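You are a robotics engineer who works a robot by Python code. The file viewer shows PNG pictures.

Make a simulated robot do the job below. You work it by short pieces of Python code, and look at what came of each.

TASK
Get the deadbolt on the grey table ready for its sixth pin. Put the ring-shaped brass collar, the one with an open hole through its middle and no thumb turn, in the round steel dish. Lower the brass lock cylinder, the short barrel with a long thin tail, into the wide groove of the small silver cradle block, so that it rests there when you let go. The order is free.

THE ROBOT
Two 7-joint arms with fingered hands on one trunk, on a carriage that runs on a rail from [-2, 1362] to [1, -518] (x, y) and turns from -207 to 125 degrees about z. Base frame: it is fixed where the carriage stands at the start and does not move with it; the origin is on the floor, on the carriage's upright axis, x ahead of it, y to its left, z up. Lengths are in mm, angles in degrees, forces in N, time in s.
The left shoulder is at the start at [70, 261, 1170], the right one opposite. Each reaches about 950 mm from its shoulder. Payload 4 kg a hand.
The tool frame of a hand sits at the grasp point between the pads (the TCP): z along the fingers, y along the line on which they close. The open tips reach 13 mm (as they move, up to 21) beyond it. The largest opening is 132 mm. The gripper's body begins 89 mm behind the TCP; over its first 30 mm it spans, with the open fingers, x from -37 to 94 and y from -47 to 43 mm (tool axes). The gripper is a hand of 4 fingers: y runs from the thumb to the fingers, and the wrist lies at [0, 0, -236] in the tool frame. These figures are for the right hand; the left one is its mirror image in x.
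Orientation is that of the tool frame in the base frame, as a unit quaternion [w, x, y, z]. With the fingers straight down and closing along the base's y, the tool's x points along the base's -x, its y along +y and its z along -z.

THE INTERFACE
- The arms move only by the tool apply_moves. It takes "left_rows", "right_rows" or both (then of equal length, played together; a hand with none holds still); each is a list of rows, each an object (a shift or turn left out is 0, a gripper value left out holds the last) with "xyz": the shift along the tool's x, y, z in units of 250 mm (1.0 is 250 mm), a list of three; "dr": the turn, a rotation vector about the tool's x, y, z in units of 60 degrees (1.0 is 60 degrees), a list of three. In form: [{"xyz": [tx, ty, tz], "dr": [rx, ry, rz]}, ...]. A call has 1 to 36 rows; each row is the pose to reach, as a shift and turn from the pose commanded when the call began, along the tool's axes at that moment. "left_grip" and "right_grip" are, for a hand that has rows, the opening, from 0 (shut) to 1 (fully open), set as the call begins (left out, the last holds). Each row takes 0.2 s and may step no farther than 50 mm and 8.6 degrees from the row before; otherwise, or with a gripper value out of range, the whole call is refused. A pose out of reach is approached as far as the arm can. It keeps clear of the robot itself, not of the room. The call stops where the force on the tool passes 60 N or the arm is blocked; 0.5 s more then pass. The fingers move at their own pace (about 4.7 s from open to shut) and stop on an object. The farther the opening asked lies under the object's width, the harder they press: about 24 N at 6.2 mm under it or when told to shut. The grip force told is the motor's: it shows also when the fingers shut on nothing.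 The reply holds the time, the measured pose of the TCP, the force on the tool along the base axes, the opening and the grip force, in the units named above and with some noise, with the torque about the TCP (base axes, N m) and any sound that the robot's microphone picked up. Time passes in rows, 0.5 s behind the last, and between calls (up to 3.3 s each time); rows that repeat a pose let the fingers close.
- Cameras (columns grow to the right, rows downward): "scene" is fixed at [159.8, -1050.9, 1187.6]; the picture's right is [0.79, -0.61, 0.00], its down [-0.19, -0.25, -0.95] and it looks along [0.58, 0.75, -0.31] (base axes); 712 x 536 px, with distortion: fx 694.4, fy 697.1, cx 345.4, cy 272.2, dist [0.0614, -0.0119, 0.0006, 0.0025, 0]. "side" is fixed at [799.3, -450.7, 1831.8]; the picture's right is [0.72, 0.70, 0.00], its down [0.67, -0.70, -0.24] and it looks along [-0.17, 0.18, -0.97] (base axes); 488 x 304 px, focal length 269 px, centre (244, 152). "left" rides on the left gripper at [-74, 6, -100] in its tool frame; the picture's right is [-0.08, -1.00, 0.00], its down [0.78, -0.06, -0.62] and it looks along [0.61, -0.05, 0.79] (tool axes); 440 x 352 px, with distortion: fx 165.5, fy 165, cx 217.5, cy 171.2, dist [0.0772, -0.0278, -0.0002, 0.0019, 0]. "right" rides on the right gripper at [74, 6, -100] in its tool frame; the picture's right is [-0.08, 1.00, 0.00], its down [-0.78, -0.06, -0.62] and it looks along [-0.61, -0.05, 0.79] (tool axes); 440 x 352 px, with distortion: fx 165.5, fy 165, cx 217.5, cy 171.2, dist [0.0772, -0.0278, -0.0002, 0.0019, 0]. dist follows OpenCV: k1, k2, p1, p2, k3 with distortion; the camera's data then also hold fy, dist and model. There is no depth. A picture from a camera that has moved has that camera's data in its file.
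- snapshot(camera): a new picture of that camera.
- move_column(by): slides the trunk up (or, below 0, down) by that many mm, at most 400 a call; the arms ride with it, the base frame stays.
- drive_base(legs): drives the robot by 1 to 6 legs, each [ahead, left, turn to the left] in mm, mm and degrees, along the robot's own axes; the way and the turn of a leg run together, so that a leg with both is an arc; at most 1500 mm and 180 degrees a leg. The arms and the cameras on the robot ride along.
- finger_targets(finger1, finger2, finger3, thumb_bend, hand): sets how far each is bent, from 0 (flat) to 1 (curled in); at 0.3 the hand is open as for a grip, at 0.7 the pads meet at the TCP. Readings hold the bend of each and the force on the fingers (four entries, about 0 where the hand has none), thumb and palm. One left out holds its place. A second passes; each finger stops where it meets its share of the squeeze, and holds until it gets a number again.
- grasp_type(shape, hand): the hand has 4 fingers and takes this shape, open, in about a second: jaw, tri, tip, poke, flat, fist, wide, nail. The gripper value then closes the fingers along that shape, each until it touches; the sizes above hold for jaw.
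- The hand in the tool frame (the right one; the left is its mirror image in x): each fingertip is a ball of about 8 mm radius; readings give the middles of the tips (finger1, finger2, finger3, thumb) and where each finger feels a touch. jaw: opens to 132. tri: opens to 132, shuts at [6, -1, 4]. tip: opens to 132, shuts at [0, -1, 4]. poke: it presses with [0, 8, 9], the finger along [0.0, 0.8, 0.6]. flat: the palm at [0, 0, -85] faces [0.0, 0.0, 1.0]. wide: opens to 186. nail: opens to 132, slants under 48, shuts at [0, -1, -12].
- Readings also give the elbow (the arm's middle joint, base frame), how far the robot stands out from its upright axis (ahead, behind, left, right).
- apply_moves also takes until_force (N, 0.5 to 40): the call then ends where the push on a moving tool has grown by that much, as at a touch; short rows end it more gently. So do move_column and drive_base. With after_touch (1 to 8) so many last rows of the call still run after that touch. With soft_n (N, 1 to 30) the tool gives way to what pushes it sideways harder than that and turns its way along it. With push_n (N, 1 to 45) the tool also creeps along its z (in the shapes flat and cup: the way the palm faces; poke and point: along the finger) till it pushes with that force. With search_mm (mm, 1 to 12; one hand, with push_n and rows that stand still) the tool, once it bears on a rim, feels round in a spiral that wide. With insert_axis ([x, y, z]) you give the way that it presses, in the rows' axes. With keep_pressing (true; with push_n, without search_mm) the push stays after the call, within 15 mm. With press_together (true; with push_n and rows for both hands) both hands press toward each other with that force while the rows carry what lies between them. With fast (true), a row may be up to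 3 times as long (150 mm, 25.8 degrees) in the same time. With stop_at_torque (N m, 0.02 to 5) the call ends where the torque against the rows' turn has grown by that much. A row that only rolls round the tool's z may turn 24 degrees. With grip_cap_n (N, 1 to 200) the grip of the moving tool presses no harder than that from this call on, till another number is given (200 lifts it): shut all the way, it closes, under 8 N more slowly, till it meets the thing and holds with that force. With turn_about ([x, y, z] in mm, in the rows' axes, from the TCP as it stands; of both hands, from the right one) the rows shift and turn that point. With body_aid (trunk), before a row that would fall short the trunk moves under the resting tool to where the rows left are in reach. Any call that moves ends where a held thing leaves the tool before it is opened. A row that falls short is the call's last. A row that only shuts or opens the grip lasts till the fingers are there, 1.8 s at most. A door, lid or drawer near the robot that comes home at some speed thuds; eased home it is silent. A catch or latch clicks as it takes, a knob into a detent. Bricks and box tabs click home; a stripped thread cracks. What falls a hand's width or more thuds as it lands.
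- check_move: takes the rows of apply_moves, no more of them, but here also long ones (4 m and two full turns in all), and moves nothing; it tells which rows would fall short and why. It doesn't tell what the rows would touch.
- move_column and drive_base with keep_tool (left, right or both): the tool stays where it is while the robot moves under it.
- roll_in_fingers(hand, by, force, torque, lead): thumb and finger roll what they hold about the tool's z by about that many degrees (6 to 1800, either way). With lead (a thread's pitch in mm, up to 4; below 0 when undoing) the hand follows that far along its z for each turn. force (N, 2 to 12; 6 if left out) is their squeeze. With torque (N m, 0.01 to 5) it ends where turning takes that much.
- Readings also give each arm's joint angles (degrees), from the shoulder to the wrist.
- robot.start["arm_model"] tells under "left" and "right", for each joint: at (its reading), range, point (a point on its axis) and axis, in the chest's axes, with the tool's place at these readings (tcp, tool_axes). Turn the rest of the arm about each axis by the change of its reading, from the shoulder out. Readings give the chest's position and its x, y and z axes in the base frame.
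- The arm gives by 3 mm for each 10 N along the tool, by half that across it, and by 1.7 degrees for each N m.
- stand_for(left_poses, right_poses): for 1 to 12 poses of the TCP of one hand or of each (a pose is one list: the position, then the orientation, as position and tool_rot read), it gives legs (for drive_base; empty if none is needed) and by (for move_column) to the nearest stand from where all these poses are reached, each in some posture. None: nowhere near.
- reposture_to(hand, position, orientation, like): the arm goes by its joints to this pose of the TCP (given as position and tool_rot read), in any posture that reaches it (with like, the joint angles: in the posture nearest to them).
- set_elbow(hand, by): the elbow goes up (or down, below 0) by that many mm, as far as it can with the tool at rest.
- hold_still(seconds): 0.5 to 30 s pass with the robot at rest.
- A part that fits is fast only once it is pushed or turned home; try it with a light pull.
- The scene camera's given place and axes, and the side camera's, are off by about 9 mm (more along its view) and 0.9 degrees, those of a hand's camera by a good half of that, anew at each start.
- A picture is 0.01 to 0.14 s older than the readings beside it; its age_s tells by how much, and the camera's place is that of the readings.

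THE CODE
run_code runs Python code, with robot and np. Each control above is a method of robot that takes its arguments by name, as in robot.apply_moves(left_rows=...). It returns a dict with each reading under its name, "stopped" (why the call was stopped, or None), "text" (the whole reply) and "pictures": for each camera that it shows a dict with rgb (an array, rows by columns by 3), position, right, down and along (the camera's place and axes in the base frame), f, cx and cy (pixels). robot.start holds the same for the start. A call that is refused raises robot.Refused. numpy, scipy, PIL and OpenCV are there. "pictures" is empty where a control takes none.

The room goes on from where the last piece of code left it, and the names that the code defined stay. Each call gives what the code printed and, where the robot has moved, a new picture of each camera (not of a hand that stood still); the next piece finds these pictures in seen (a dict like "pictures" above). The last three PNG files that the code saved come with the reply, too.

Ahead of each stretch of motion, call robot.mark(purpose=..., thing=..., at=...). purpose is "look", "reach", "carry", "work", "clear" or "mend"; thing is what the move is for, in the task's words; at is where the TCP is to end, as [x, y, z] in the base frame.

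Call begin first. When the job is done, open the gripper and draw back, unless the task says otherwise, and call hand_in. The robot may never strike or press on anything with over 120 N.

Request:
begin()

```text
The code runs in /workdir/runs/start0.
t: 0.0
left_position: [480.3, 52.2, 1090.5]
left_tool_rot: [0.0, -0.001, 1.0, 0.0]
left_force: [0.4, -0.2, 0.4]
left_ft_torque: [-0.03, 0.01, -0.04]
left_width: 131.8
left_grasp_force: 0.0
left_shape: jaw
left_bend: [0.3, 0.3, 0.3, 0.3]
left_finger forces: [0.1, 0.0, 0.0, 0.1, 0.0, 0.0]
left_fingertips: [[-23.0, 73.8, 4.6], [0.9, 73.8, 5.6], [23.5, 74.5, 5.3], [0.7, -75.7, 3.3]]
left_joint angles: [97.6, 20.7, -75.1, 92.2, -81.9, 107.1, -16.4]
left_elbow: [428.0, 366.5, 1224.5]
right_position: [434.0, -351.6, 1094.5]
right_tool_rot: [0.0, 0.0, 1.0, 0.0]
right_force: [-0.2, -0.1, 0.1]
right_ft_torque: [-0.02, 0.01, 0.01]
right_width: 132.0
right_grasp_force: 0.1
right_shape: jaw
right_bend: [0.3, 0.3, 0.3, 0.3]
right_finger forces: [0.0, 0.0, 0.0, 0.0, 0.1, 0.0]
right_fingertips: [[23.0, 73.1, 5.4], [-0.2, 74.0, 4.8], [-23.4, 73.8, 5.2], [-0.4, -75.0, 3.8]]
right_joint angles: [-11.0, 141.2, 4.4, 112.5, -43.9, 64.9, 109.0]
right_elbow: [157.4, -490.8, 1450.5]
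trunk travel left (down, up): [-647.0, 293.0]
robot x, y, heading: [-2.2, 0.0, 0.3]
stands out: [590.0, 219.0, 1572.0, 728.0]
chest position: [-0.9, 0.8, 1170.1]
chest axes: [[1.0, 0.0, 0.0], [0.0, 1.0, 0.0], [0.0, 0.0, 1.0]]
at 0 s; pictures: scene, right, left, side
```

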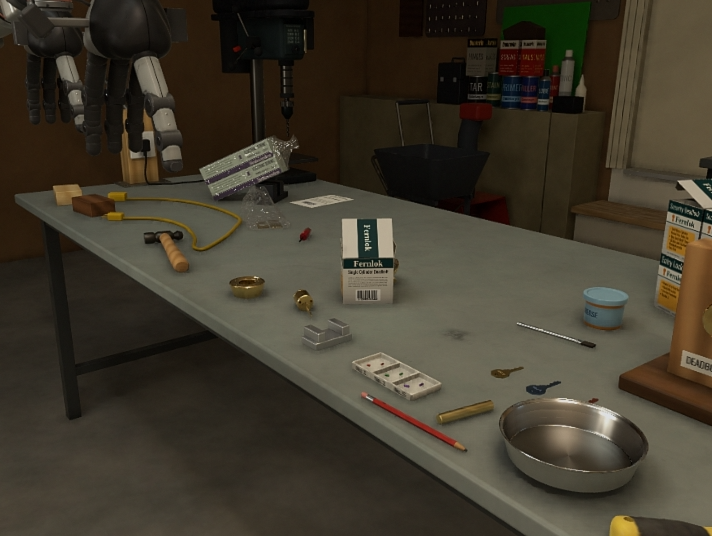

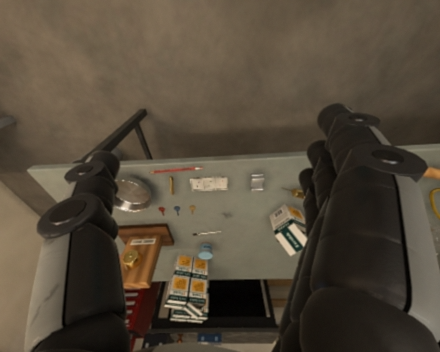

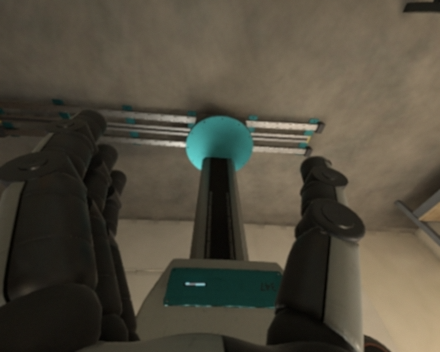

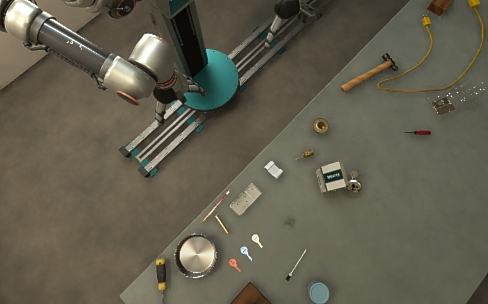

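```python
from PIL import Image
import cv2
P=robot.start['pictures']
for k,v in P.items():
    print(k,{a:(b if a!='rgb' else b.shape) for a,b in v.items()})
print([k for k in robot.start.keys()])
def crop(p,box,s,name):
    im=Image.fromarray(np.asarray(p['rgb'] if isinstance(p,dict) else p).astype(np.uint8)).crop(box)
    im=im.resize((im.width*s,im.height*s),Image.BICUBIC); im.save(name)
crop(P['scene'],(210,200,420,370),5,'a.png')
crop(P['side'],(250,105,380,205),8,'b.png')
crop(P['right'],(100,140,340,270),4,'c.png')
print(robot.start['arm_model'])
```

```text
scene {'position': array([  159.8, -1050.9,  1187.6]), 'right': array([ 0.7911, -0.6117,  0.    ]), 'down': array([-0.1916, -0.2477, -0.9497]), 'along': array([ 0.5809,  0.7513, -0.3132]), 'f': 694.4, 'cx': 345.4, 'cy': 272.2, 'fy': 697.1, 'dist': array([ 0.0614, -0.0119,  0.0006,  0.0025,  0.    ]), 'model': 'radial', 'age_s': 0.08, 'rgb': (536, 712, 3)}
right {'position': array([ 361.8, -344.4, 1194.4]), 'right': array([0.0784, 0.9969, 0.0013]), 'down': array([ 0.7852, -0.0626,  0.6161]), 'along': array([ 0.6143, -0.0473, -0.7876]), 'f': 165.5, 'cx': 217.5, 'cy': 171.2, 'fy': 165.0, 'dist': array([ 0.0772, -0.0278, -0.0002,  0.0019,  0.    ]), 'model': 'radial', 'age_s': 0.021, 'rgb': (352, 440, 3)}
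left {'position': array([ 555.4,   58.2, 1191.6]), 'right': array([ 0.0775, -0.997 ,  0.0012]), 'down': array([-0.7854, -0.0603,  0.6162]), 'along': array([-0.6142, -0.0488, -0.7876]), 'f': 165.5, 'cx': 217.5, 'cy': 171.2, 'fy': 165.0, 'dist': array([ 0.0772, -0.0278, -0.0002,  0.0019,  0.    ]), 'model': 'radial', 'age_s': 0.023, 'rgb': (352, 440, 3)}
side {'position': array([ 799.3, -450.7, 1831.8]), 'right': array([0.7181, 0.6959, 0.    ]), 'down': array([ 0.6749, -0.6964, -0.2442]), 'along': array([-0.1699,  0.1753, -0.9697]), 'f': 269.4, 'cx': 244.0, 'cy': 152.0, 'age_s': 0.089, 'rgb': (304, 488, 3)}
['stopped', 'text', 't', 'left_position', 'left_tool_rot', 'left_force', 'left_ft_torque', 'left_width', 'left_grasp_force', 'left_shape', 'left_bend', 'left_finger forces', 'left_fingertips', 'left_joint angles', 'left_elbow', 'right_position', 'right_tool_rot', 'right_force', 'right_ft_torque', 'right_width', 'right_grasp_force', 'right_shape', 'right_bend', 'right_finger forces', 'right_fingertips', 'right_joint angles', 'right_elbow', 'trunk travel left (down, up)', 'robot x, y, heading', 'stands out', 'chest position', 'chest axes', 'pictures', 'arm_model']
{'left': {'at': [97.57, 20.7, -75.13, 92.2, -81.9, 107.13, -16.35], 'range': [[-66.0, 170.0], [-23.0, 147.0], [-147.0, 147.0], [2.0, 144.0], [-164.0, 164.0], [-115.0, 115.0], [-172.0, 172.0]], 'point': [[70.0, 187.9, 0.0], [70.0, 261.0, 0.0], [173.7, 300.5, 13.8], [425.0, 364.4, 55.3], [482.9, 277.4, 90.7], [481.2, 53.2, 156.8], [481.2, 53.2, 101.8]], 'axis': [[0.0, -1.0, 0.0], [-0.1318, 0.0, 0.9913], [-0.9273, -0.3535, -0.1233], [0.2173, -0.24, -0.9461], [-0.2691, 0.917, -0.2944], [0.9595, 0.2815, 0.0], [0.0, -0.0001, 1.0]], 'slides': [False, False, False, False, False, False, False], 'tcp': [481.2, 53.2, -79.5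], 'tool_axes': [[-1.0, 0.0, 0.0], [0.0, 1.0, 0.0001], [0.0, 0.0001, -1.0]]}, 'right': {'at': [-10.98, 141.24, 4.37, 112.48, -43.86, 64.86, 108.97], 'range': [[-66.0, 170.0], [-23.0, 147.0], [-147.0, 147.0], [2.0, 144.0], [-164.0, 164.0], [-115.0, 115.0], [-172.0, 172.0]], 'point': [[70.0, -188.0, 0.0], [70.0, -261.1, 0.0], [86.6, -331.0, 85.6], [156.3, -492.5, 280.7], [262.9, -478.8, 256.3], [434.2, -351.4, 160.8], [434.2, -351.4, 105.8]], 'axis': [[0.0, -1.0, 0.0], [-0.9817, 0.0, 0.1904], [0.1485, -0.6261, 0.7655], [0.0441, 0.7775, 0.6273], [0.8561, 0.2943, -0.4249], [-0.325, 0.9457, 0.0001], [0.0, 0.0001, -1.0]], 'slides': [False, False, False, False, False, False, False], 'tcp': [434.2, -351.4, -75.5], 'tool_axes': [[-1.0, 0.0, 0.0], [0.0, 1.0, 0.0001], [0.0, 0.0001, -1.0]]}}
at 0 s; pictures: a.png, b.png, c.png
```

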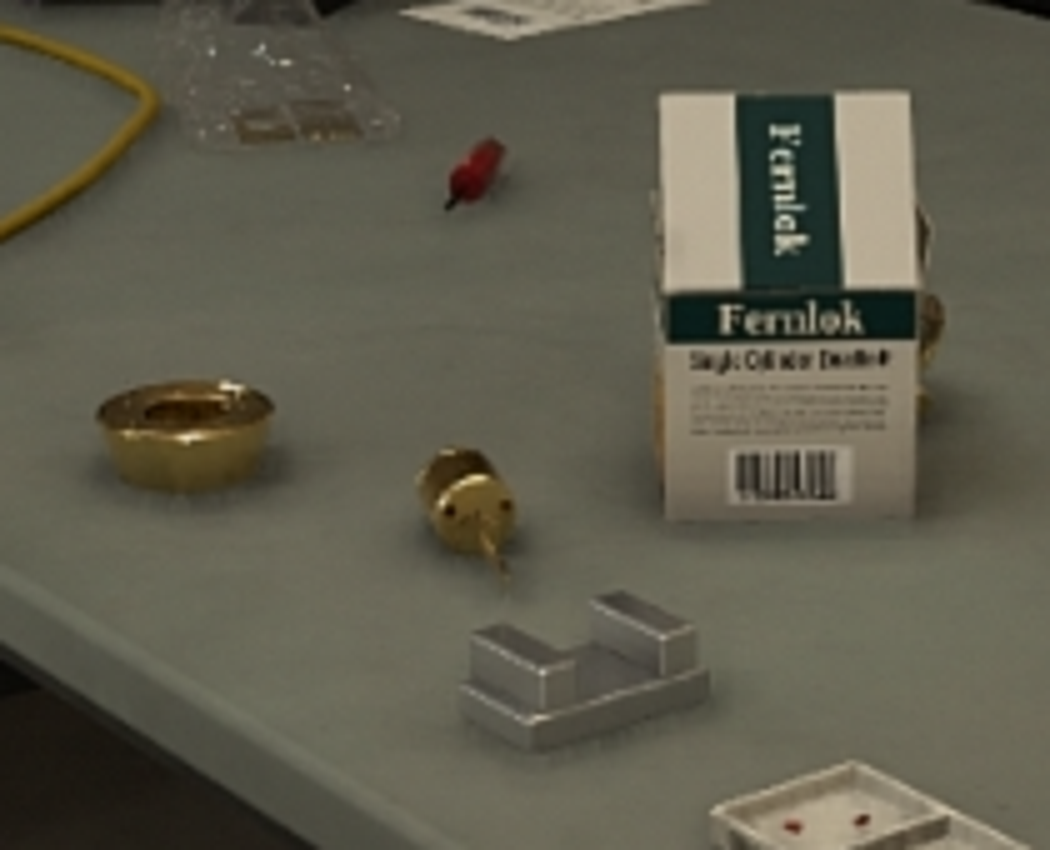

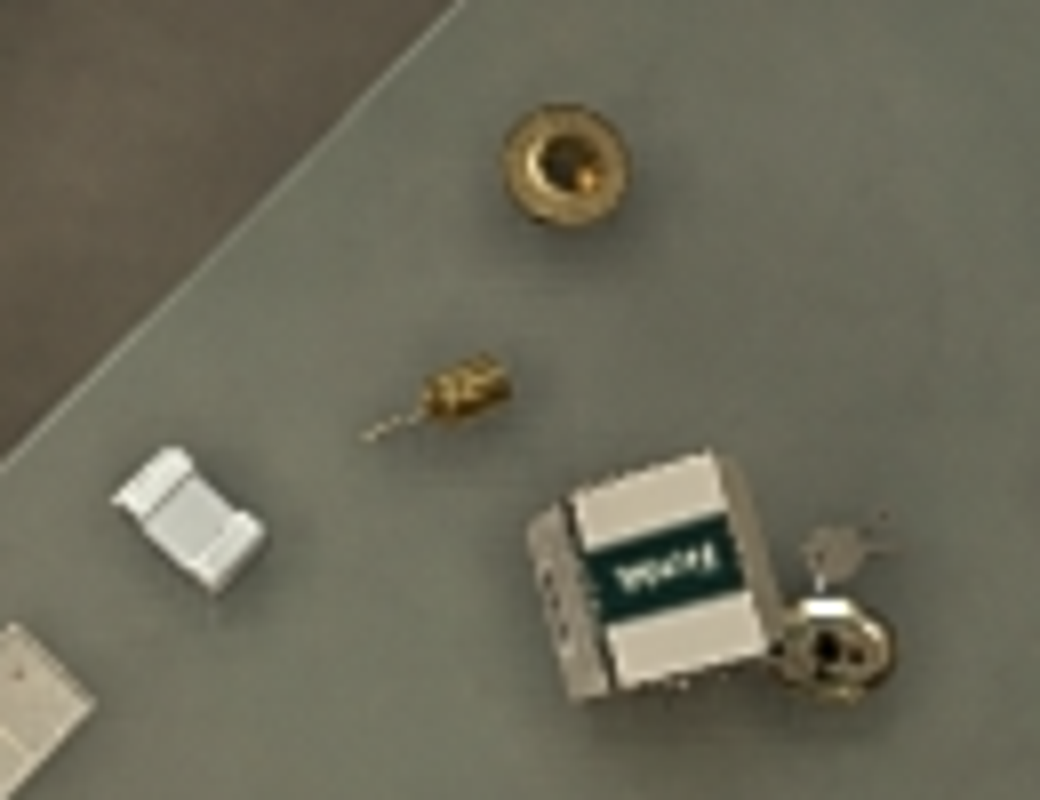

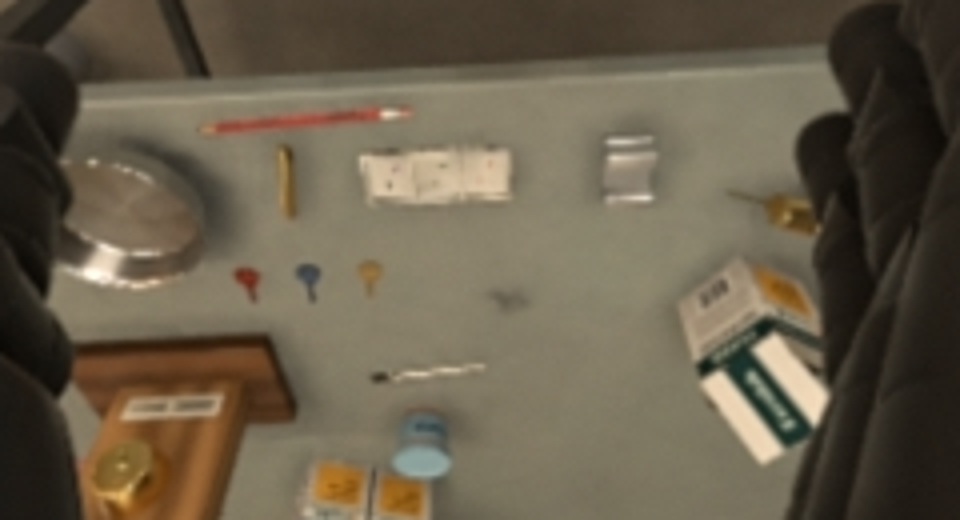

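```python
def avgshot(cam,n=8):
    ims=[];
    for i in range(n):
        r=robot.snapshot(camera=cam); p=r['pictures'][cam]; ims.append(p['rgb'].astype(float))
    q=dict(p); q['rgb']=np.mean(ims,0); return q,r
S0,r=avgshot('scene'); D0,r=avgshot('side'); R0,r=avgshot('right')
print(r['text'])
def crop(p,box,s,name,gain=1.0,grid=10):
    from PIL import ImageDraw
    a=np.asarray(p['rgb'] if isinstance(p,dict) else p).astype(float)
    a=np.clip(255*(a/255)**(1/gain),0,255)
    im=Image.fromarray(a.astype(np.uint8)).crop(box)
    im=im.resize((im.width*s,im.height*s),Image.BICUBIC)
    d=ImageDraw.Draw(im)
    if grid:
        for x in range((box[0]//grid+1)*grid,box[2],grid):
            X=(x-box[0]+0.5)*s; d.line([(X,0),(X,6)],fill=(255,255,0)); d.text((X-8,8),str(x),fill=(255,255,0))
        for y in range((box[1]//grid+1)*grid,box[3],grid):
            Y=(y-box[1]+0.5)*s; d.line([(0,Y),(6,Y)],fill=(255,255,0)); d.text((8,Y-5),str(y),fill=(255,255,0))
    im.save(name); return im
crop(S0,(280,280,370,360),12,'a.png',1.3)
crop(S0,(340,300,660,500),4,'b.png',1.3,20)
crop(D0,(150,150,330,304),6,'c.png',1.2)
```

```text
taken
at 0 s; pictures: a.png, b.png, c.png
```

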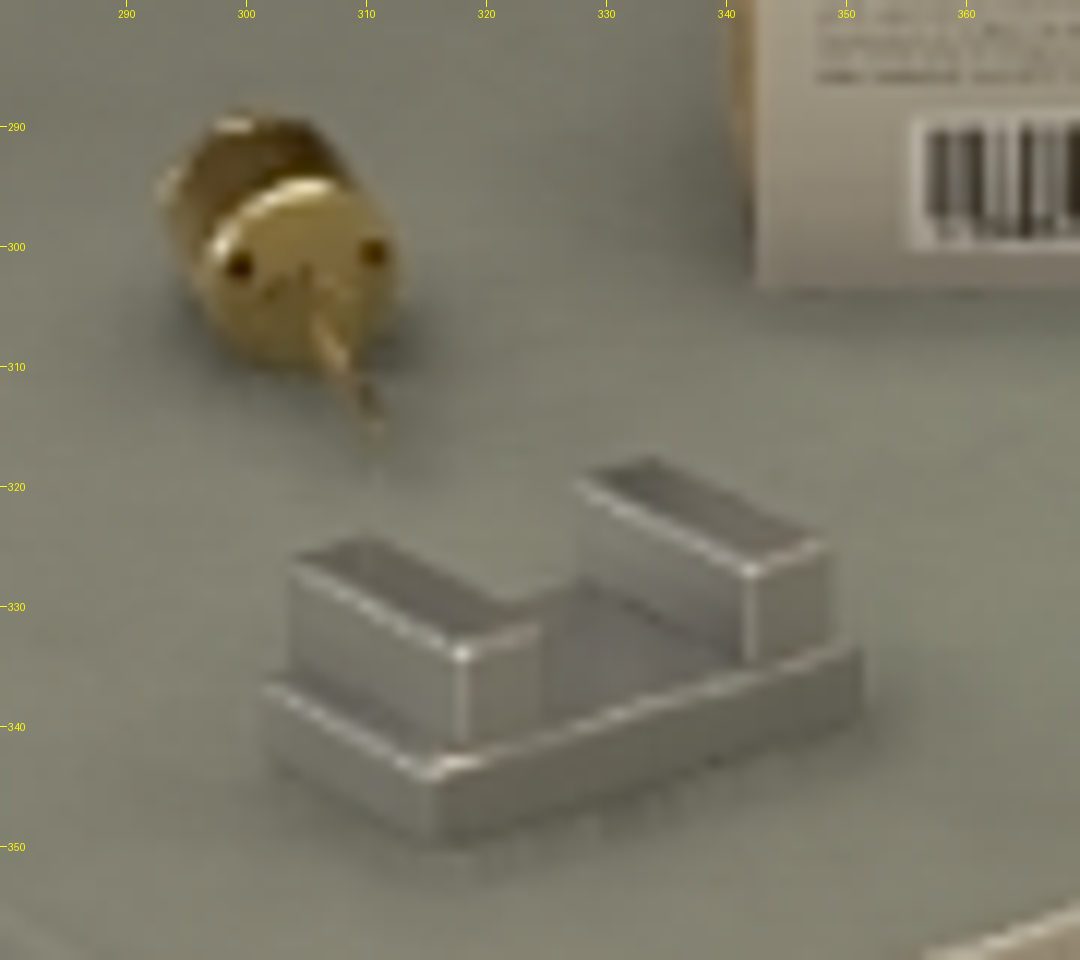

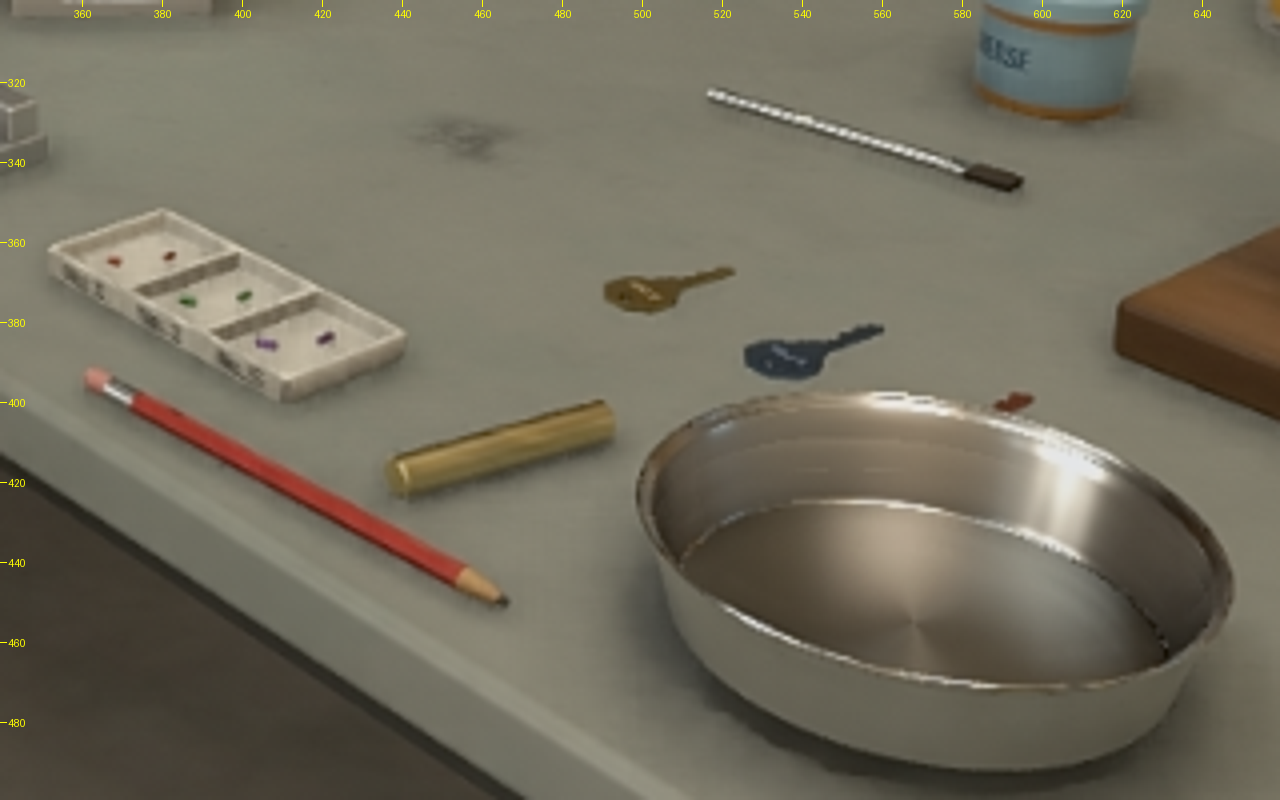

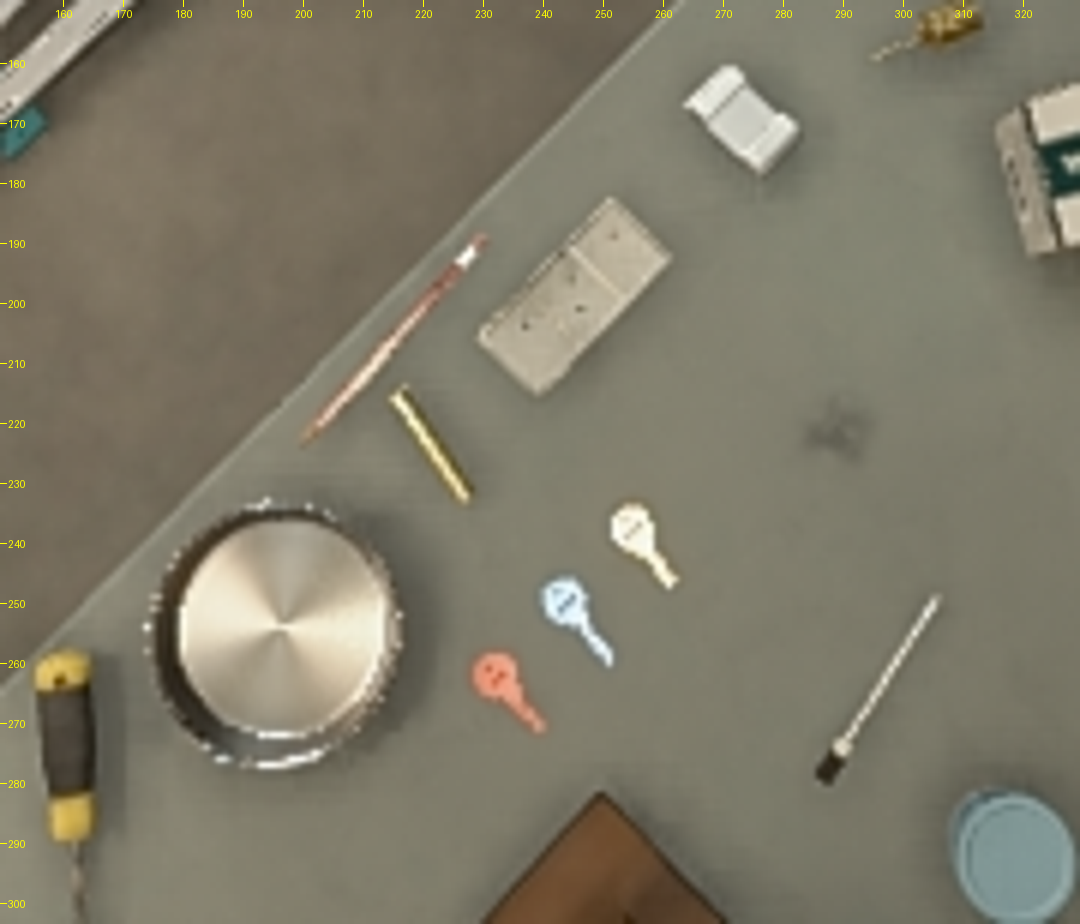

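```python
crop(R0,(135,155,310,270),7,'a.png',1.2)
crop(S0,(20,160,410,320),3,'b.png',1.4,20)
crop(D0,(280,0,488,200),5,'c.png',1.2)
```

```text
at 0 s; pictures: a.png, b.png, c.png
```

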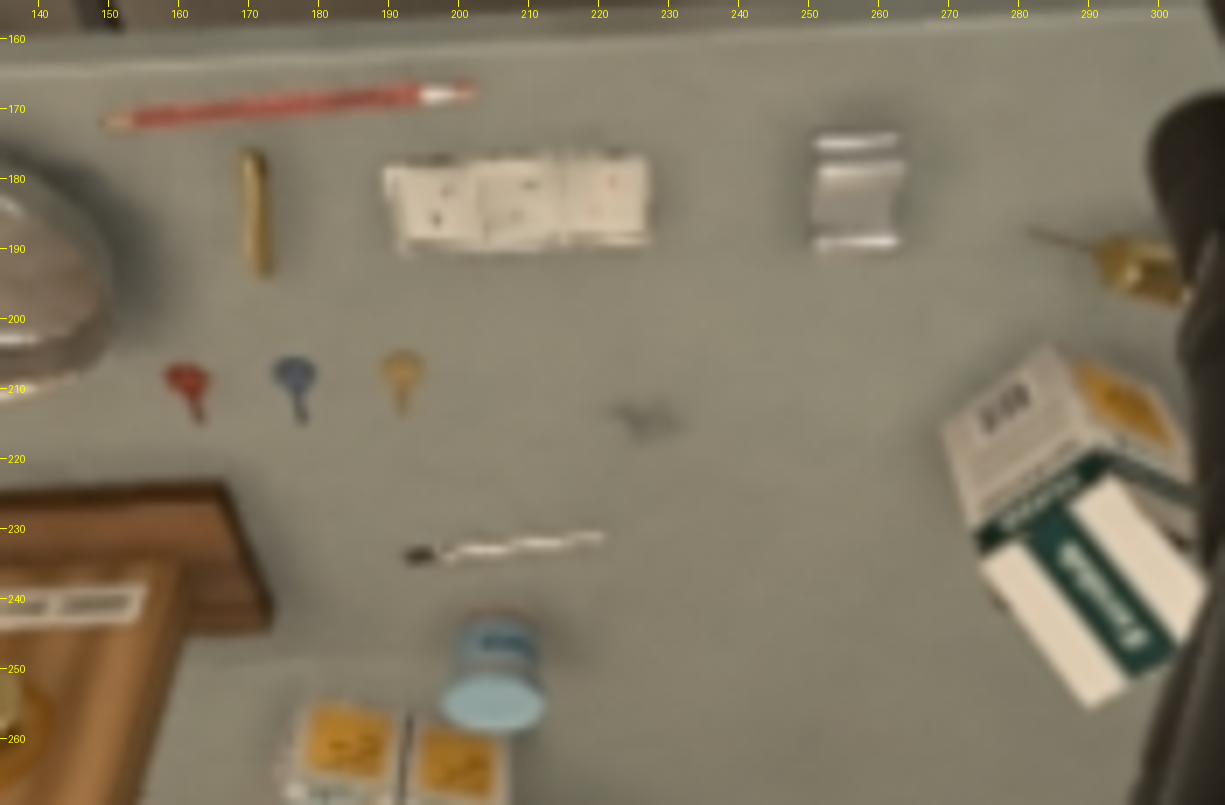

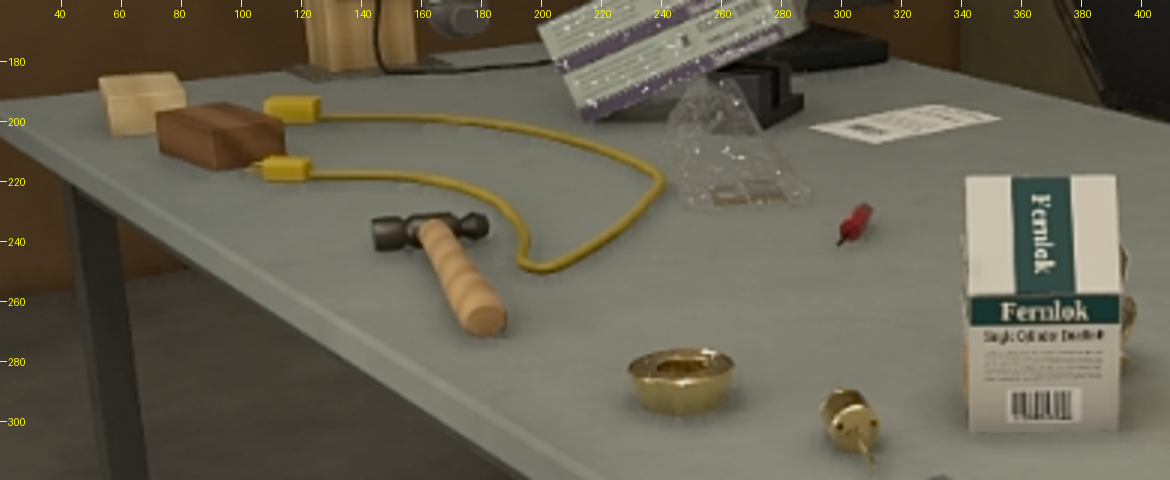

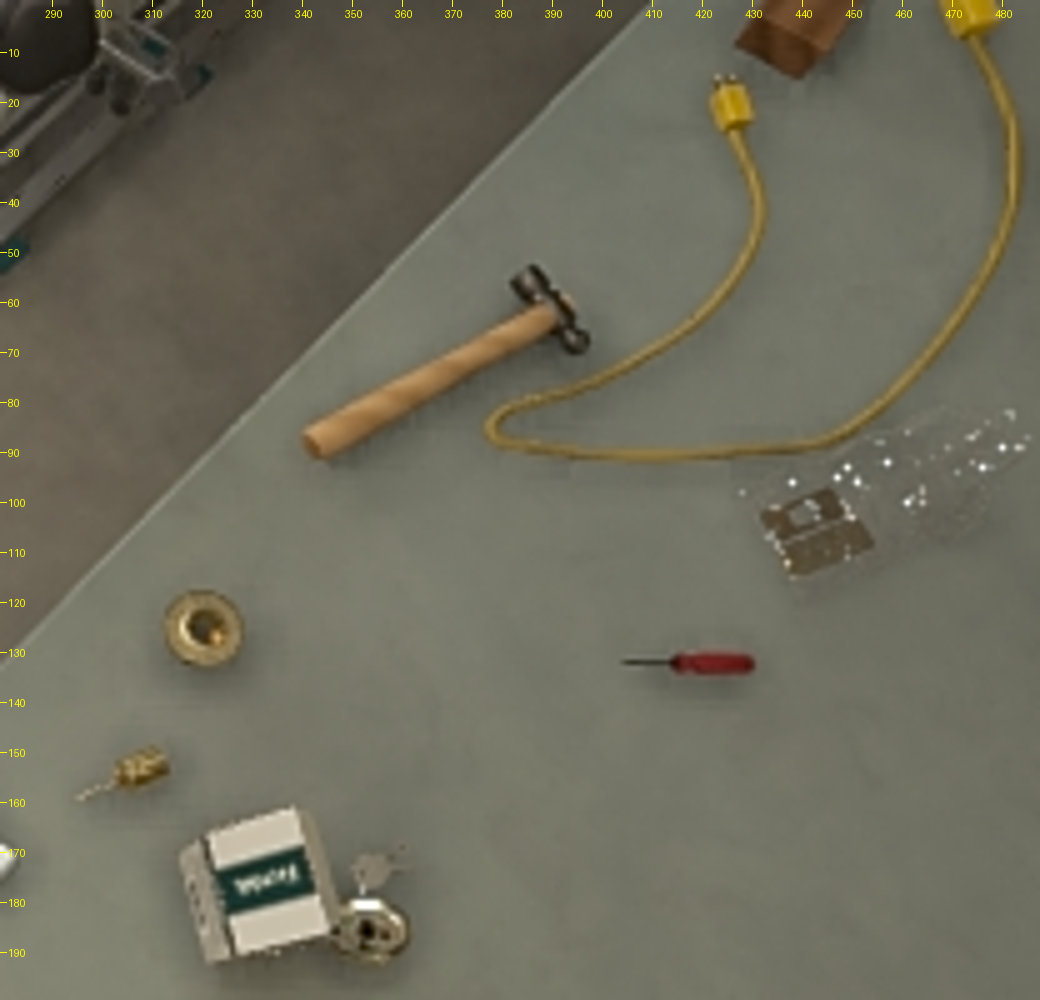

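```python
from scipy.spatial.transform import Rotation as Rot
from scipy.optimize import least_squares
def camR(p): return np.array([p['right'],p['down'],p['along']],float)
def orth(R):
    u,s,vt=np.linalg.svd(R); return u@vt
def proj(p,X):
    X=np.atleast_2d(X).astype(float); c=(X-p['position'])@camR(p).T
    x=c[:,0]/c[:,2]; y=c[:,1]/c[:,2]
    if 'dist' in p:
        k1,k2,p1,p2,k3=p['dist']; r2=x*x+y*y; f=1+k1*r2+k2*r2*r2+k3*r2**3
        x,y=x*f+2*p1*x*y+p2*(r2+2*x*x), y*f+p1*(r2+2*y*y)+2*p2*x*y
    return np.stack([p['cx']+p['f']*x,p['cy']+p.get('fy',p['f'])*y],1)
def ray(p,uv):
    K=np.array([[p['f'],0,p['cx']],[0,p.get('fy',p['f']),p['cy']],[0,0,1.]])
    n=cv2.undistortPointsIter(np.array([[uv]],float),K,np.array(p.get('dist',np.zeros(5)),float),None,None,(3,50,1e-9))[0,0]
    d=camR(p).T@np.array([n[0],n[1],1]); return d/np.linalg.norm(d)
def onz(p,uv,z):
    d=ray(p,uv); return p['position']+d*(z-p['position'][2])/d[2]
def tri(obs):
    A=np.zeros((3,3));b=np.zeros(3)
    for p,uv in obs:
        d=ray(p,uv); M=np.eye(3)-np.outer(d,d); A+=M; b+=M@p['position']
    return np.linalg.solve(A,b)
def adj(p,x):
    # x: shift in camera axes (3), rotvec in camera axes (deg)
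    q=dict(p); R=orth(camR(p)); q['position']=p['position']+R.T@x[:3]
    R2=(R.T@Rot.from_rotvec(np.radians(x[3:6])).as_matrix()).T
    q['right'],q['down'],q['along']=R2; return q
L={ # name:(scene,side,right,height above table or None)
'ptip':((466.25,450),(199.7,223.5),(148.8,171.9),3.5),
'pend':((362,393.5),(230.3,188.8),(202.6,167.6),3.5),
'gh':((499.75,373),(254.8,237.3),(192.1,207.2),1.5),
'gt':((523,367.25),(261.7,247.2),(192.1,213.6),1.5),
'bh':((535.75,389),(243.5,249.5),(176.6,207.9),1.5),
'bt':((560.5,381.75),(251.3,260.2),(177.8,215.1),1.5),
'rh':(None,(231.8,262),(161.2,208.9),1.5),
'rt':((597.5,399.25),(240,271.3),(163.4,215.1),1.5),
'brw':((516.5,322.75),(305.7,249),(220.9,231.2),3),
'brb':((594.75,345.5),(286.5,279.8),(192.1,234.1),3),
'stain':((455.75,333.75),(289.2,221.2),(226.9,214.4),0),
'wood':((618.75,375.25),(249.7,281.5),None,None),
'dish':((568,455),(196.7,254),None,None),
'tail':((310.8,316),(294.7,159.3),(281.5,187.5),None),
'box1':((342.6,303.7),(315.5,169.9),(284.5,203.5),0),
'box2':((392.5,303.2),(321.5,192.1),(268.8,215.6),0),
'sd':((298.8,241.2),(403.9,131.9),None,None),
'plug':((114.8,215.5),(425.9,20.7),None,None),
'ham':((181.8,265.8),(341.9,88.3),None,None),
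'collar':((246.5,281.8),(320.3,125.1),None,None),
}
cams=[S0,D0,R0]; names=list(L)
X0=np.array([tri([(c,u) for c,u in zip(cams,L[n][:3]) if u]) for n in names])
for n,x in zip(names,X0): print(n,x.round(1))
def res(v):
    cs=[adj(c,v[6*i:6*i+6]) for i,c in enumerate(cams)]; zt=v[18]; X=v[19:].reshape(-1,3); r=[]
    for n,x in zip(names,X):
        for c,u,s in zip(cs,L[n][:3],(0.7,0.5,0.5)):
            if u: r+=list((proj(c,x)[0]-u)/s)
        if L[n][3] is not None: r.append((x[2]-zt-L[n][3])/1.0)
    for i,k in enumerate((1,1,0.55)):
        r+=list(v[6*i:6*i+3]/(k*np.array([4.5,4.5,8])))+list(v[6*i+3:6*i+6]/(0.55*k))
    return np.array(r)
sol=least_squares(res,np.r_[np.zeros(18),X0[:,2].min(),X0.ravel()],loss='soft_l1')
v=sol.x; print(v[:18].reshape(3,6).round(2),v[18],sol.cost)
C=np.linalg.inv(sol.jac.T@sol.jac); sd=np.sqrt(np.diag(C)); print(sd[18],sd[19:22])
for n,x in zip(names,v[19:].reshape(-1,3)): print(n,x.round(1))
Sc,Dc,Rc=[adj(c,v[6*i:6*i+6]) for i,c in enumerate(cams)]; ZT=v[18]; V0=v.copy()
```

```text
ptip [ 685.7 -590.   755.5]
pend [ 679.8 -411.9  753.8]
gh [ 875.4 -478.9  751.9]
gt [ 918.2 -486.2  750.5]
bh [ 874.1 -540.9  752.8]
bt [ 921.1 -546.9  751.6]
rh [ 868.9 -598.4  766.6]
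rt [ 916.8 -605.3  751.5]
brw [1042.7 -374.6  754.8]
brb [1060.2 -507.4  754.7]
stain [ 931.6 -342.   751.1]
wood [ 969.  -596.9  760.5]
dish [ 760.5 -667.1  755.6]
tail [ 787.  -142.5  753.8]
box1 [ 876.8 -116.1  749.3]
box2 [ 951.3 -167.7  748.3]
sd [1039.7  278.   742.1]
plug [788.6 801.4 743. ]
ham [724.7 245.6 752. ]
collar [765.3  45.7 761.9]
[[-1.95 -2.35 -4.4   0.64  0.16 -0.07]
 [-2.37  1.8  -1.01 -0.4  -0.31  0.18]
 [ 0.67  0.03  3.66  0.04  0.09 -0.64]] 759.8314281170575 8.827998408847014
6.196012389038963 [4.96342984 3.85452232 6.10796102]
ptip [ 686.5 -592.2  763.7]
pend [ 679.  -415.9  763.4]
gh [ 874.  -482.   761.2]
gt [ 916.1 -489.1  760.8]
bh [ 873.7 -543.3  761.4]
bt [ 919.7 -549.1  761. ]
rh [ 873.1 -604.8  761.5]
rt [ 916.  -607.4  760.8]
brw [1039.8 -377.8  763.1]
brb [1059.  -509.1  763.1]
stain [ 929.1 -346.1  760.3]
wood [ 964.3 -604.8  779.2]
dish [ 758.1 -673.4  771.7]
tail [ 782.8 -151.2  765.7]
box1 [ 872.  -124.1  760. ]
box2 [ 946.1 -174.9  759.6]
sd [1029.1  246.4  770.6]
plug [783.7 750.7 772.6]
ham [722.9 218.8 775.2]
collar [762.3  25.2 783.9]
at 0 s; pictures: none, as the robot has not moved
```

```python
def px(X,Y,box=(280,280),s=12): return (box[0]+X/s-0.5,box[1]+Y/s-0.5)
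def cradle_pts(q,zt):
    cx,cy,yaw,bl,bw,bh,g,wo,ww,wh=q
    loc=np.array([[-bl,bw,bh],[-bl,-bw,bh],[bl,-bw,bh],[-bl,-bw,0],[bl,-bw,0],
     [-wo,ww,wh],[-g,ww,wh],[-g,-ww,wh],[-wo,-ww,wh],
     [g,ww,wh],[wo,ww,wh],[wo,-ww,wh],[g,-ww,wh],[g,-ww,bh],[-wo,-ww,bh],[g,ww,bh]])
    return Rot.from_euler('z',yaw,degrees=True).apply(loc)+[cx,cy,zt]
cr_uv=np.array([px(*a) for a in [(260,686),(428,773),(864,645),(432,846),(864,712),(288,558),(368,534),(542,625),(461,652),(573,479),(652,456),(831,542),(752,570),(752,668),(461,752),(578,578)]])
s=least_squares(lambda q:(proj(Sc,cradle_pts(q,ZT))-cr_uv).ravel(),[750,-250,0,33,20,10,16,28,20,25])
print(s.x.round(1),np.abs(s.fun).max()); CR=s.x
print(proj(Dc,cradle_pts(CR,ZT)).round(1))
crop(S0,(222,265,272,305),20,'a.png',1.4,5)
crop(D0,(258,140,322,185),16,'b.png',1.0,5)
crop(S0,(285,282,325,322),24,'c.png',1.5,5)
for u in [(229,282.3),(263.8,281.3)]: print(onz(Sc,u,784))
for u in [(232.5,293),(261.5,293)]: print(onz(Sc,u,760))
```

```text
[ 7.505e+02 -2.398e+02  2.000e-01  3.490e+01  1.920e+01  1.030e+01
  1.680e+01  2.960e+01  1.910e+01  2.520e+01] 0.8115508995487062
[[270.9 160.1]
 [264.4 166.9]
 [277.4 178.9]
 [264.2 167.4]
 [277.1 179.3]
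 [272.2 160.3]
 [274.6 162.4]
 [268.1 169.3]
 [265.7 167.1]
 [280.9 168.2]
 [283.3 170.4]
 [276.8 177.4]
 [274.4 175.2]
 [274.  175.8]
 [265.4 167.8]
 [280.4 168.9]]
[734.93180527  42.49109777 784.        ]
[788.96101531   8.32092425 784.        ]
[743.52386586  47.09479039 760.        ]
[786.48557745  13.99839099 760.        ]
at 0 s; pictures: a.png, b.png, c.png
```

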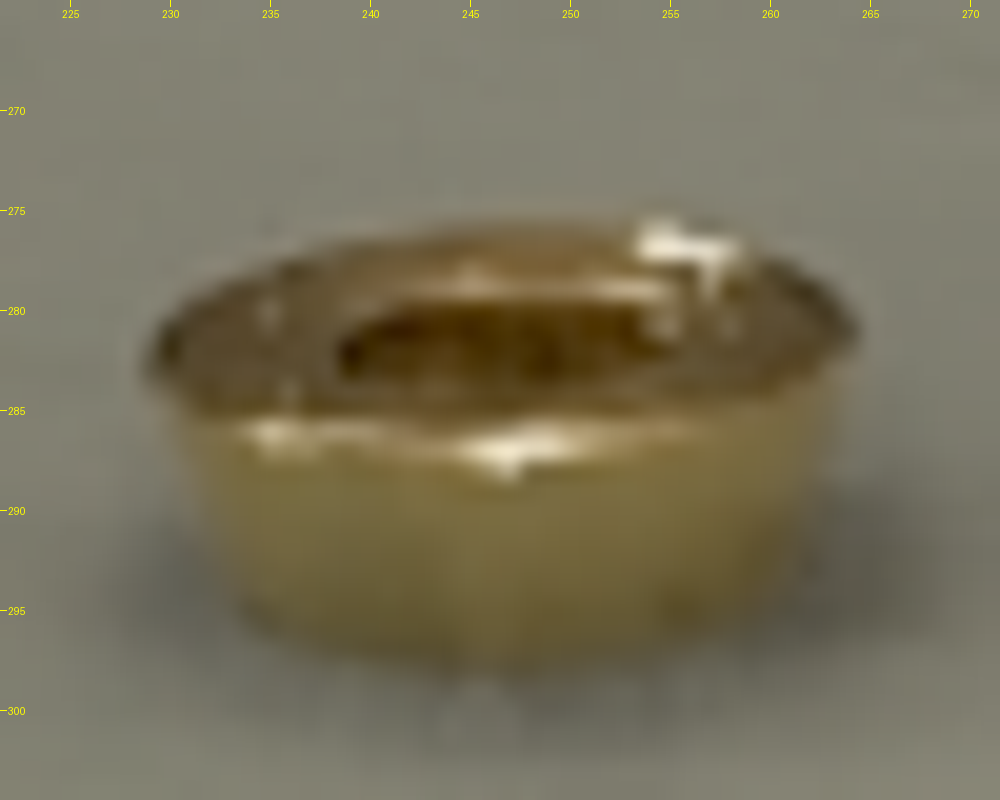

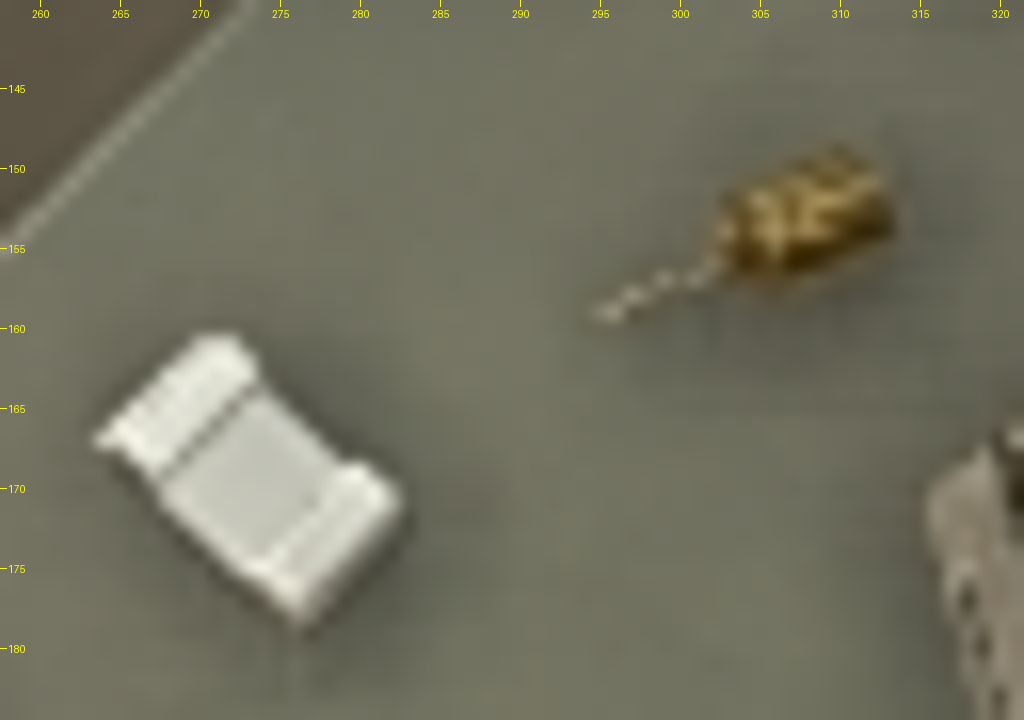

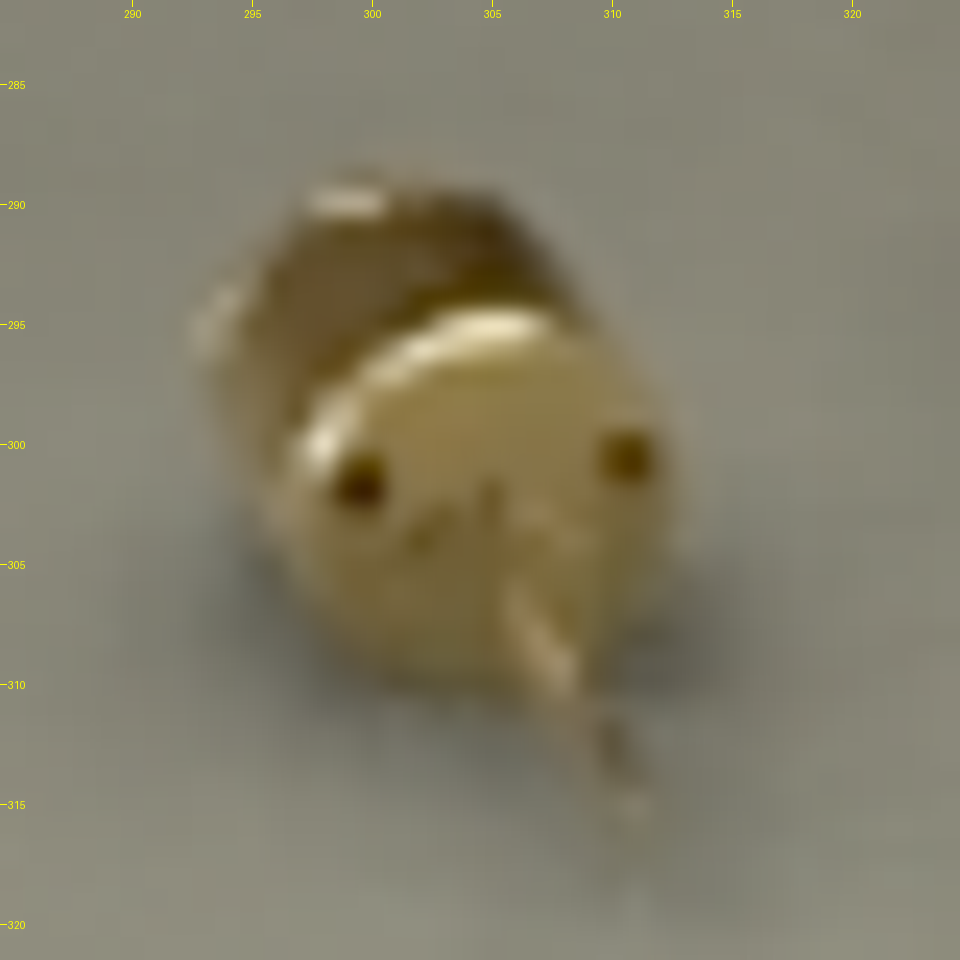

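```python
a=onz(Sc,(304.8,302.7),ZT+14.3); b=onz(Sc,(301.2,297.1),ZT+14.3); print(a,b)
a2=onz(Dc,(303.2,155.0),ZT+14.3); b2=onz(Dc,(312.2,151.2),ZT+14.3); print(a2,b2,np.degrees(np.arctan2(*(b2-a2)[1::-1])),np.linalg.norm(b2-a2))
print('dish rim',[onz(Dc,u,800).round() for u in [(173.5,254),(216.3,254),(195,232.8),(195,277.2)]])
print('box top',tri([(Sc,(342,218)),(Dc,(338.5,161))]),tri([(Sc,(391.5,218)),(Dc,(345.5,185.5))]))
Rdown=np.diag([-1.,1,-1])
def Ryaw(y): return Rot.from_euler('z',y,degrees=True).as_matrix()@Rdown
def quat(R):
    q=Rot.from_matrix(R).as_quat(); return [q[3],q[0],q[1],q[2]]
def q2R(q): return Rot.from_quat([q[1],q[2],q[3],q[0]]).as_matrix()
poses=[[762,25,783]+quat(Ryaw(0)),[762,25,900]+quat(Ryaw(0)),[805,-97,790]+quat(Ryaw(-22)),[750,-240,800]+quat(Ryaw(0)),[758,-673,790]+quat(Ryaw(0)),[758,-673,880]+quat(Ryaw(0))]
print(robot.stand_for(right_poses=poses))
AM=robot.start['arm_model']['right']
def fk(q):
    R=np.eye(3); t=np.zeros(3); pts=[]
    for i in range(7):
        p=np.array(AM['point'][i]); pts.append(R@p+t)
        Ri=Rot.from_rotvec(np.radians(q[i]-AM['at'][i])*np.array(AM['axis'][i])).as_matrix()
        t=t+R@(p-Ri@p); R=R@Ri
    return R@np.array(AM['tcp'])+t, R@np.array(AM['tool_axes']).T, pts
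lo,hi=np.array(AM['range']).T
def ik(p,R,q0):
    def f(q):
        a,b,_=fk(q); return np.r_[a-p,300*Rot.from_matrix(b@R.T).as_rotvec(),0.05*(q-q0)]
    s=least_squares(f,np.clip(q0,lo+1.01,hi-1.01),bounds=(lo+1,hi-1)); return s.x,np.linalg.norm(s.fun[:6])
for by,hd in [(-170,45),(-180,35),(-190,55)]:
    Rb=Rot.from_euler('z',hd,degrees=True).as_matrix(); cb=np.array([0,by,1170.]); q=np.array(AM['at']); print(by,hd)
    for p,y in [((762,25,900),20),((762,25,783),20),((758,-300,880),0),((758,-673,880),-20),((758,-673,790),-20),((780,-300,880),-22),((805,-97,790),-22),((750,-240,800),0)]:
        q,e=ik(Rb.T@(np.array(p)-cb),Rb.T@Ryaw(y),q); print(p,y,q.round(),round(e,1),(Rb@fk(q)[2][3]+cb).round())
```

```text
[ 799.0573806  -110.69756247  774.13142812] [810.40995912 -82.99329692 774.13142812]
[ 795.22587048 -115.84997445  774.13142812] [811.02740335 -78.75568437 774.13142812] 66.92682519919462 40.31965770340823
dish rim [array([ 699., -727.,  800.]), array([ 811., -619.,  800.]), array([ 702., -622.,  800.]), array([ 812., -726.,  800.])]
box top [898.47163578 -88.45787358 906.42264083] [ 970.93809742 -138.81531859  905.57773751]
{'stopped': None, 'text': 'legs: [[0.3, -223.7, 0.0], [0.0, 0.0, 60.0]]\nby: -100.0', 'legs': [[0.3, -223.7, 0.0], [0.0, 0.0, 60.0]], 'by': -100.0, 'pictures': {}}
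-170 45
(762, 25, 900) 20 [-65. 146.  24.  62. -42.  60. 117.] 8.0 [ 585. -234. 1278.]
(762, 25, 783) 20 [-65. 146.  11.  75. -34.  38. 114.] 62.4 [ 587. -240. 1274.]
(758, -300, 880) 0 [-31. 127. -25.  88. -36.  43. 110.] 0.1 [ 544. -426. 1340.]
(758, -673, 880) -20 [ -1. 112. -81.  58.  -9.  54.  74.] 0.1 [ 491. -552. 1283.]
(758, -673, 790) -20 [ -3. 102. -79.  52. -11.  50.  74.] 0.0 [ 503. -561. 1216.]
(780, -300, 880) -22 [-40. 140. -35.  89.  -3.  37. 108.] 0.1 [ 552. -347. 1361.]
(805, -97, 790) -22 [-65. 146.  -6.  72. -12.  38. 132.] 20.0 [ 589. -248. 1272.]
(750, -240, 800) 0 [-51. 132. -15.  86. -29.  33. 111.] 0.0 [ 581. -360. 1299.]
-180 35
(762, 25, 900) 20 [-65. 146.  38.  71. -53.  56. 123.] 86.9 [ 563. -339. 1283.]
(762, 25, 783) 20 [-65. 146.  25.  79. -47.  38. 120.] 135.6 [ 565. -344. 1278.]
(758, -300, 880) 0 [-51. 128.   9.  78. -49.  54. 120.] 0.0 [ 538. -475. 1295.]
(758, -673, 880) -20 [-17. 107. -37.  54. -38.  62.  92.] 0.1 [ 456. -621. 1250.]
(758, -673, 790) -20 [-47. 103. -18.  50. -30.  54.  87.] 0.1 [ 478. -610. 1199.]
(780, -300, 880) -22 [-51. 140.  -8.  76. -24.  46. 126.] 0.0 [ 542. -415. 1324.]
(805, -97, 790) -22 [-65. 146.  13.  73. -34.  39. 146.] 79.4 [ 566. -350. 1275.]
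(750, -240, 800) 0 [-65. 137.  12.  75. -43.  44. 122.] 0.0 [ 566. -408. 1259.]
-190 55
(762, 25, 900) 20 [-55. 141.   4.  70. -31.  54. 114.] 0.1 [ 591. -204. 1311.]
(762, 25, 783) 20 [-65. 146.  -4.  74. -15.  36. 104.] 18.2 [ 594. -164. 1272.]
(758, -300, 880) 0 [-22. 132. -51.  96. -15.  33.  92.] 0.1 [ 555. -365. 1376.]
(758, -673, 880) -20 [   6.  115. -108.   65.   13.   51.   59.] 0.1 [ 527. -503. 1298.]
(758, -673, 790) -20 [   8.  105. -112.   60.   18.   46.   57.] 0.0 [ 543. -511. 1234.]
(780, -300, 880) -22 [-35. 140. -54.  98.  17.  33.  89.] 0.1 [ 564. -291. 1379.]
(805, -97, 790) -22 [-63. 146. -25.  79.  15.  35. 114.] 0.1 [ 595. -177. 1281.]
(750, -240, 800) 0 [-42. 132. -38.  97.  -4.  23.  91.] 0.0 [ 592. -305. 1328.]
at 0 s; pictures: scene, side
```

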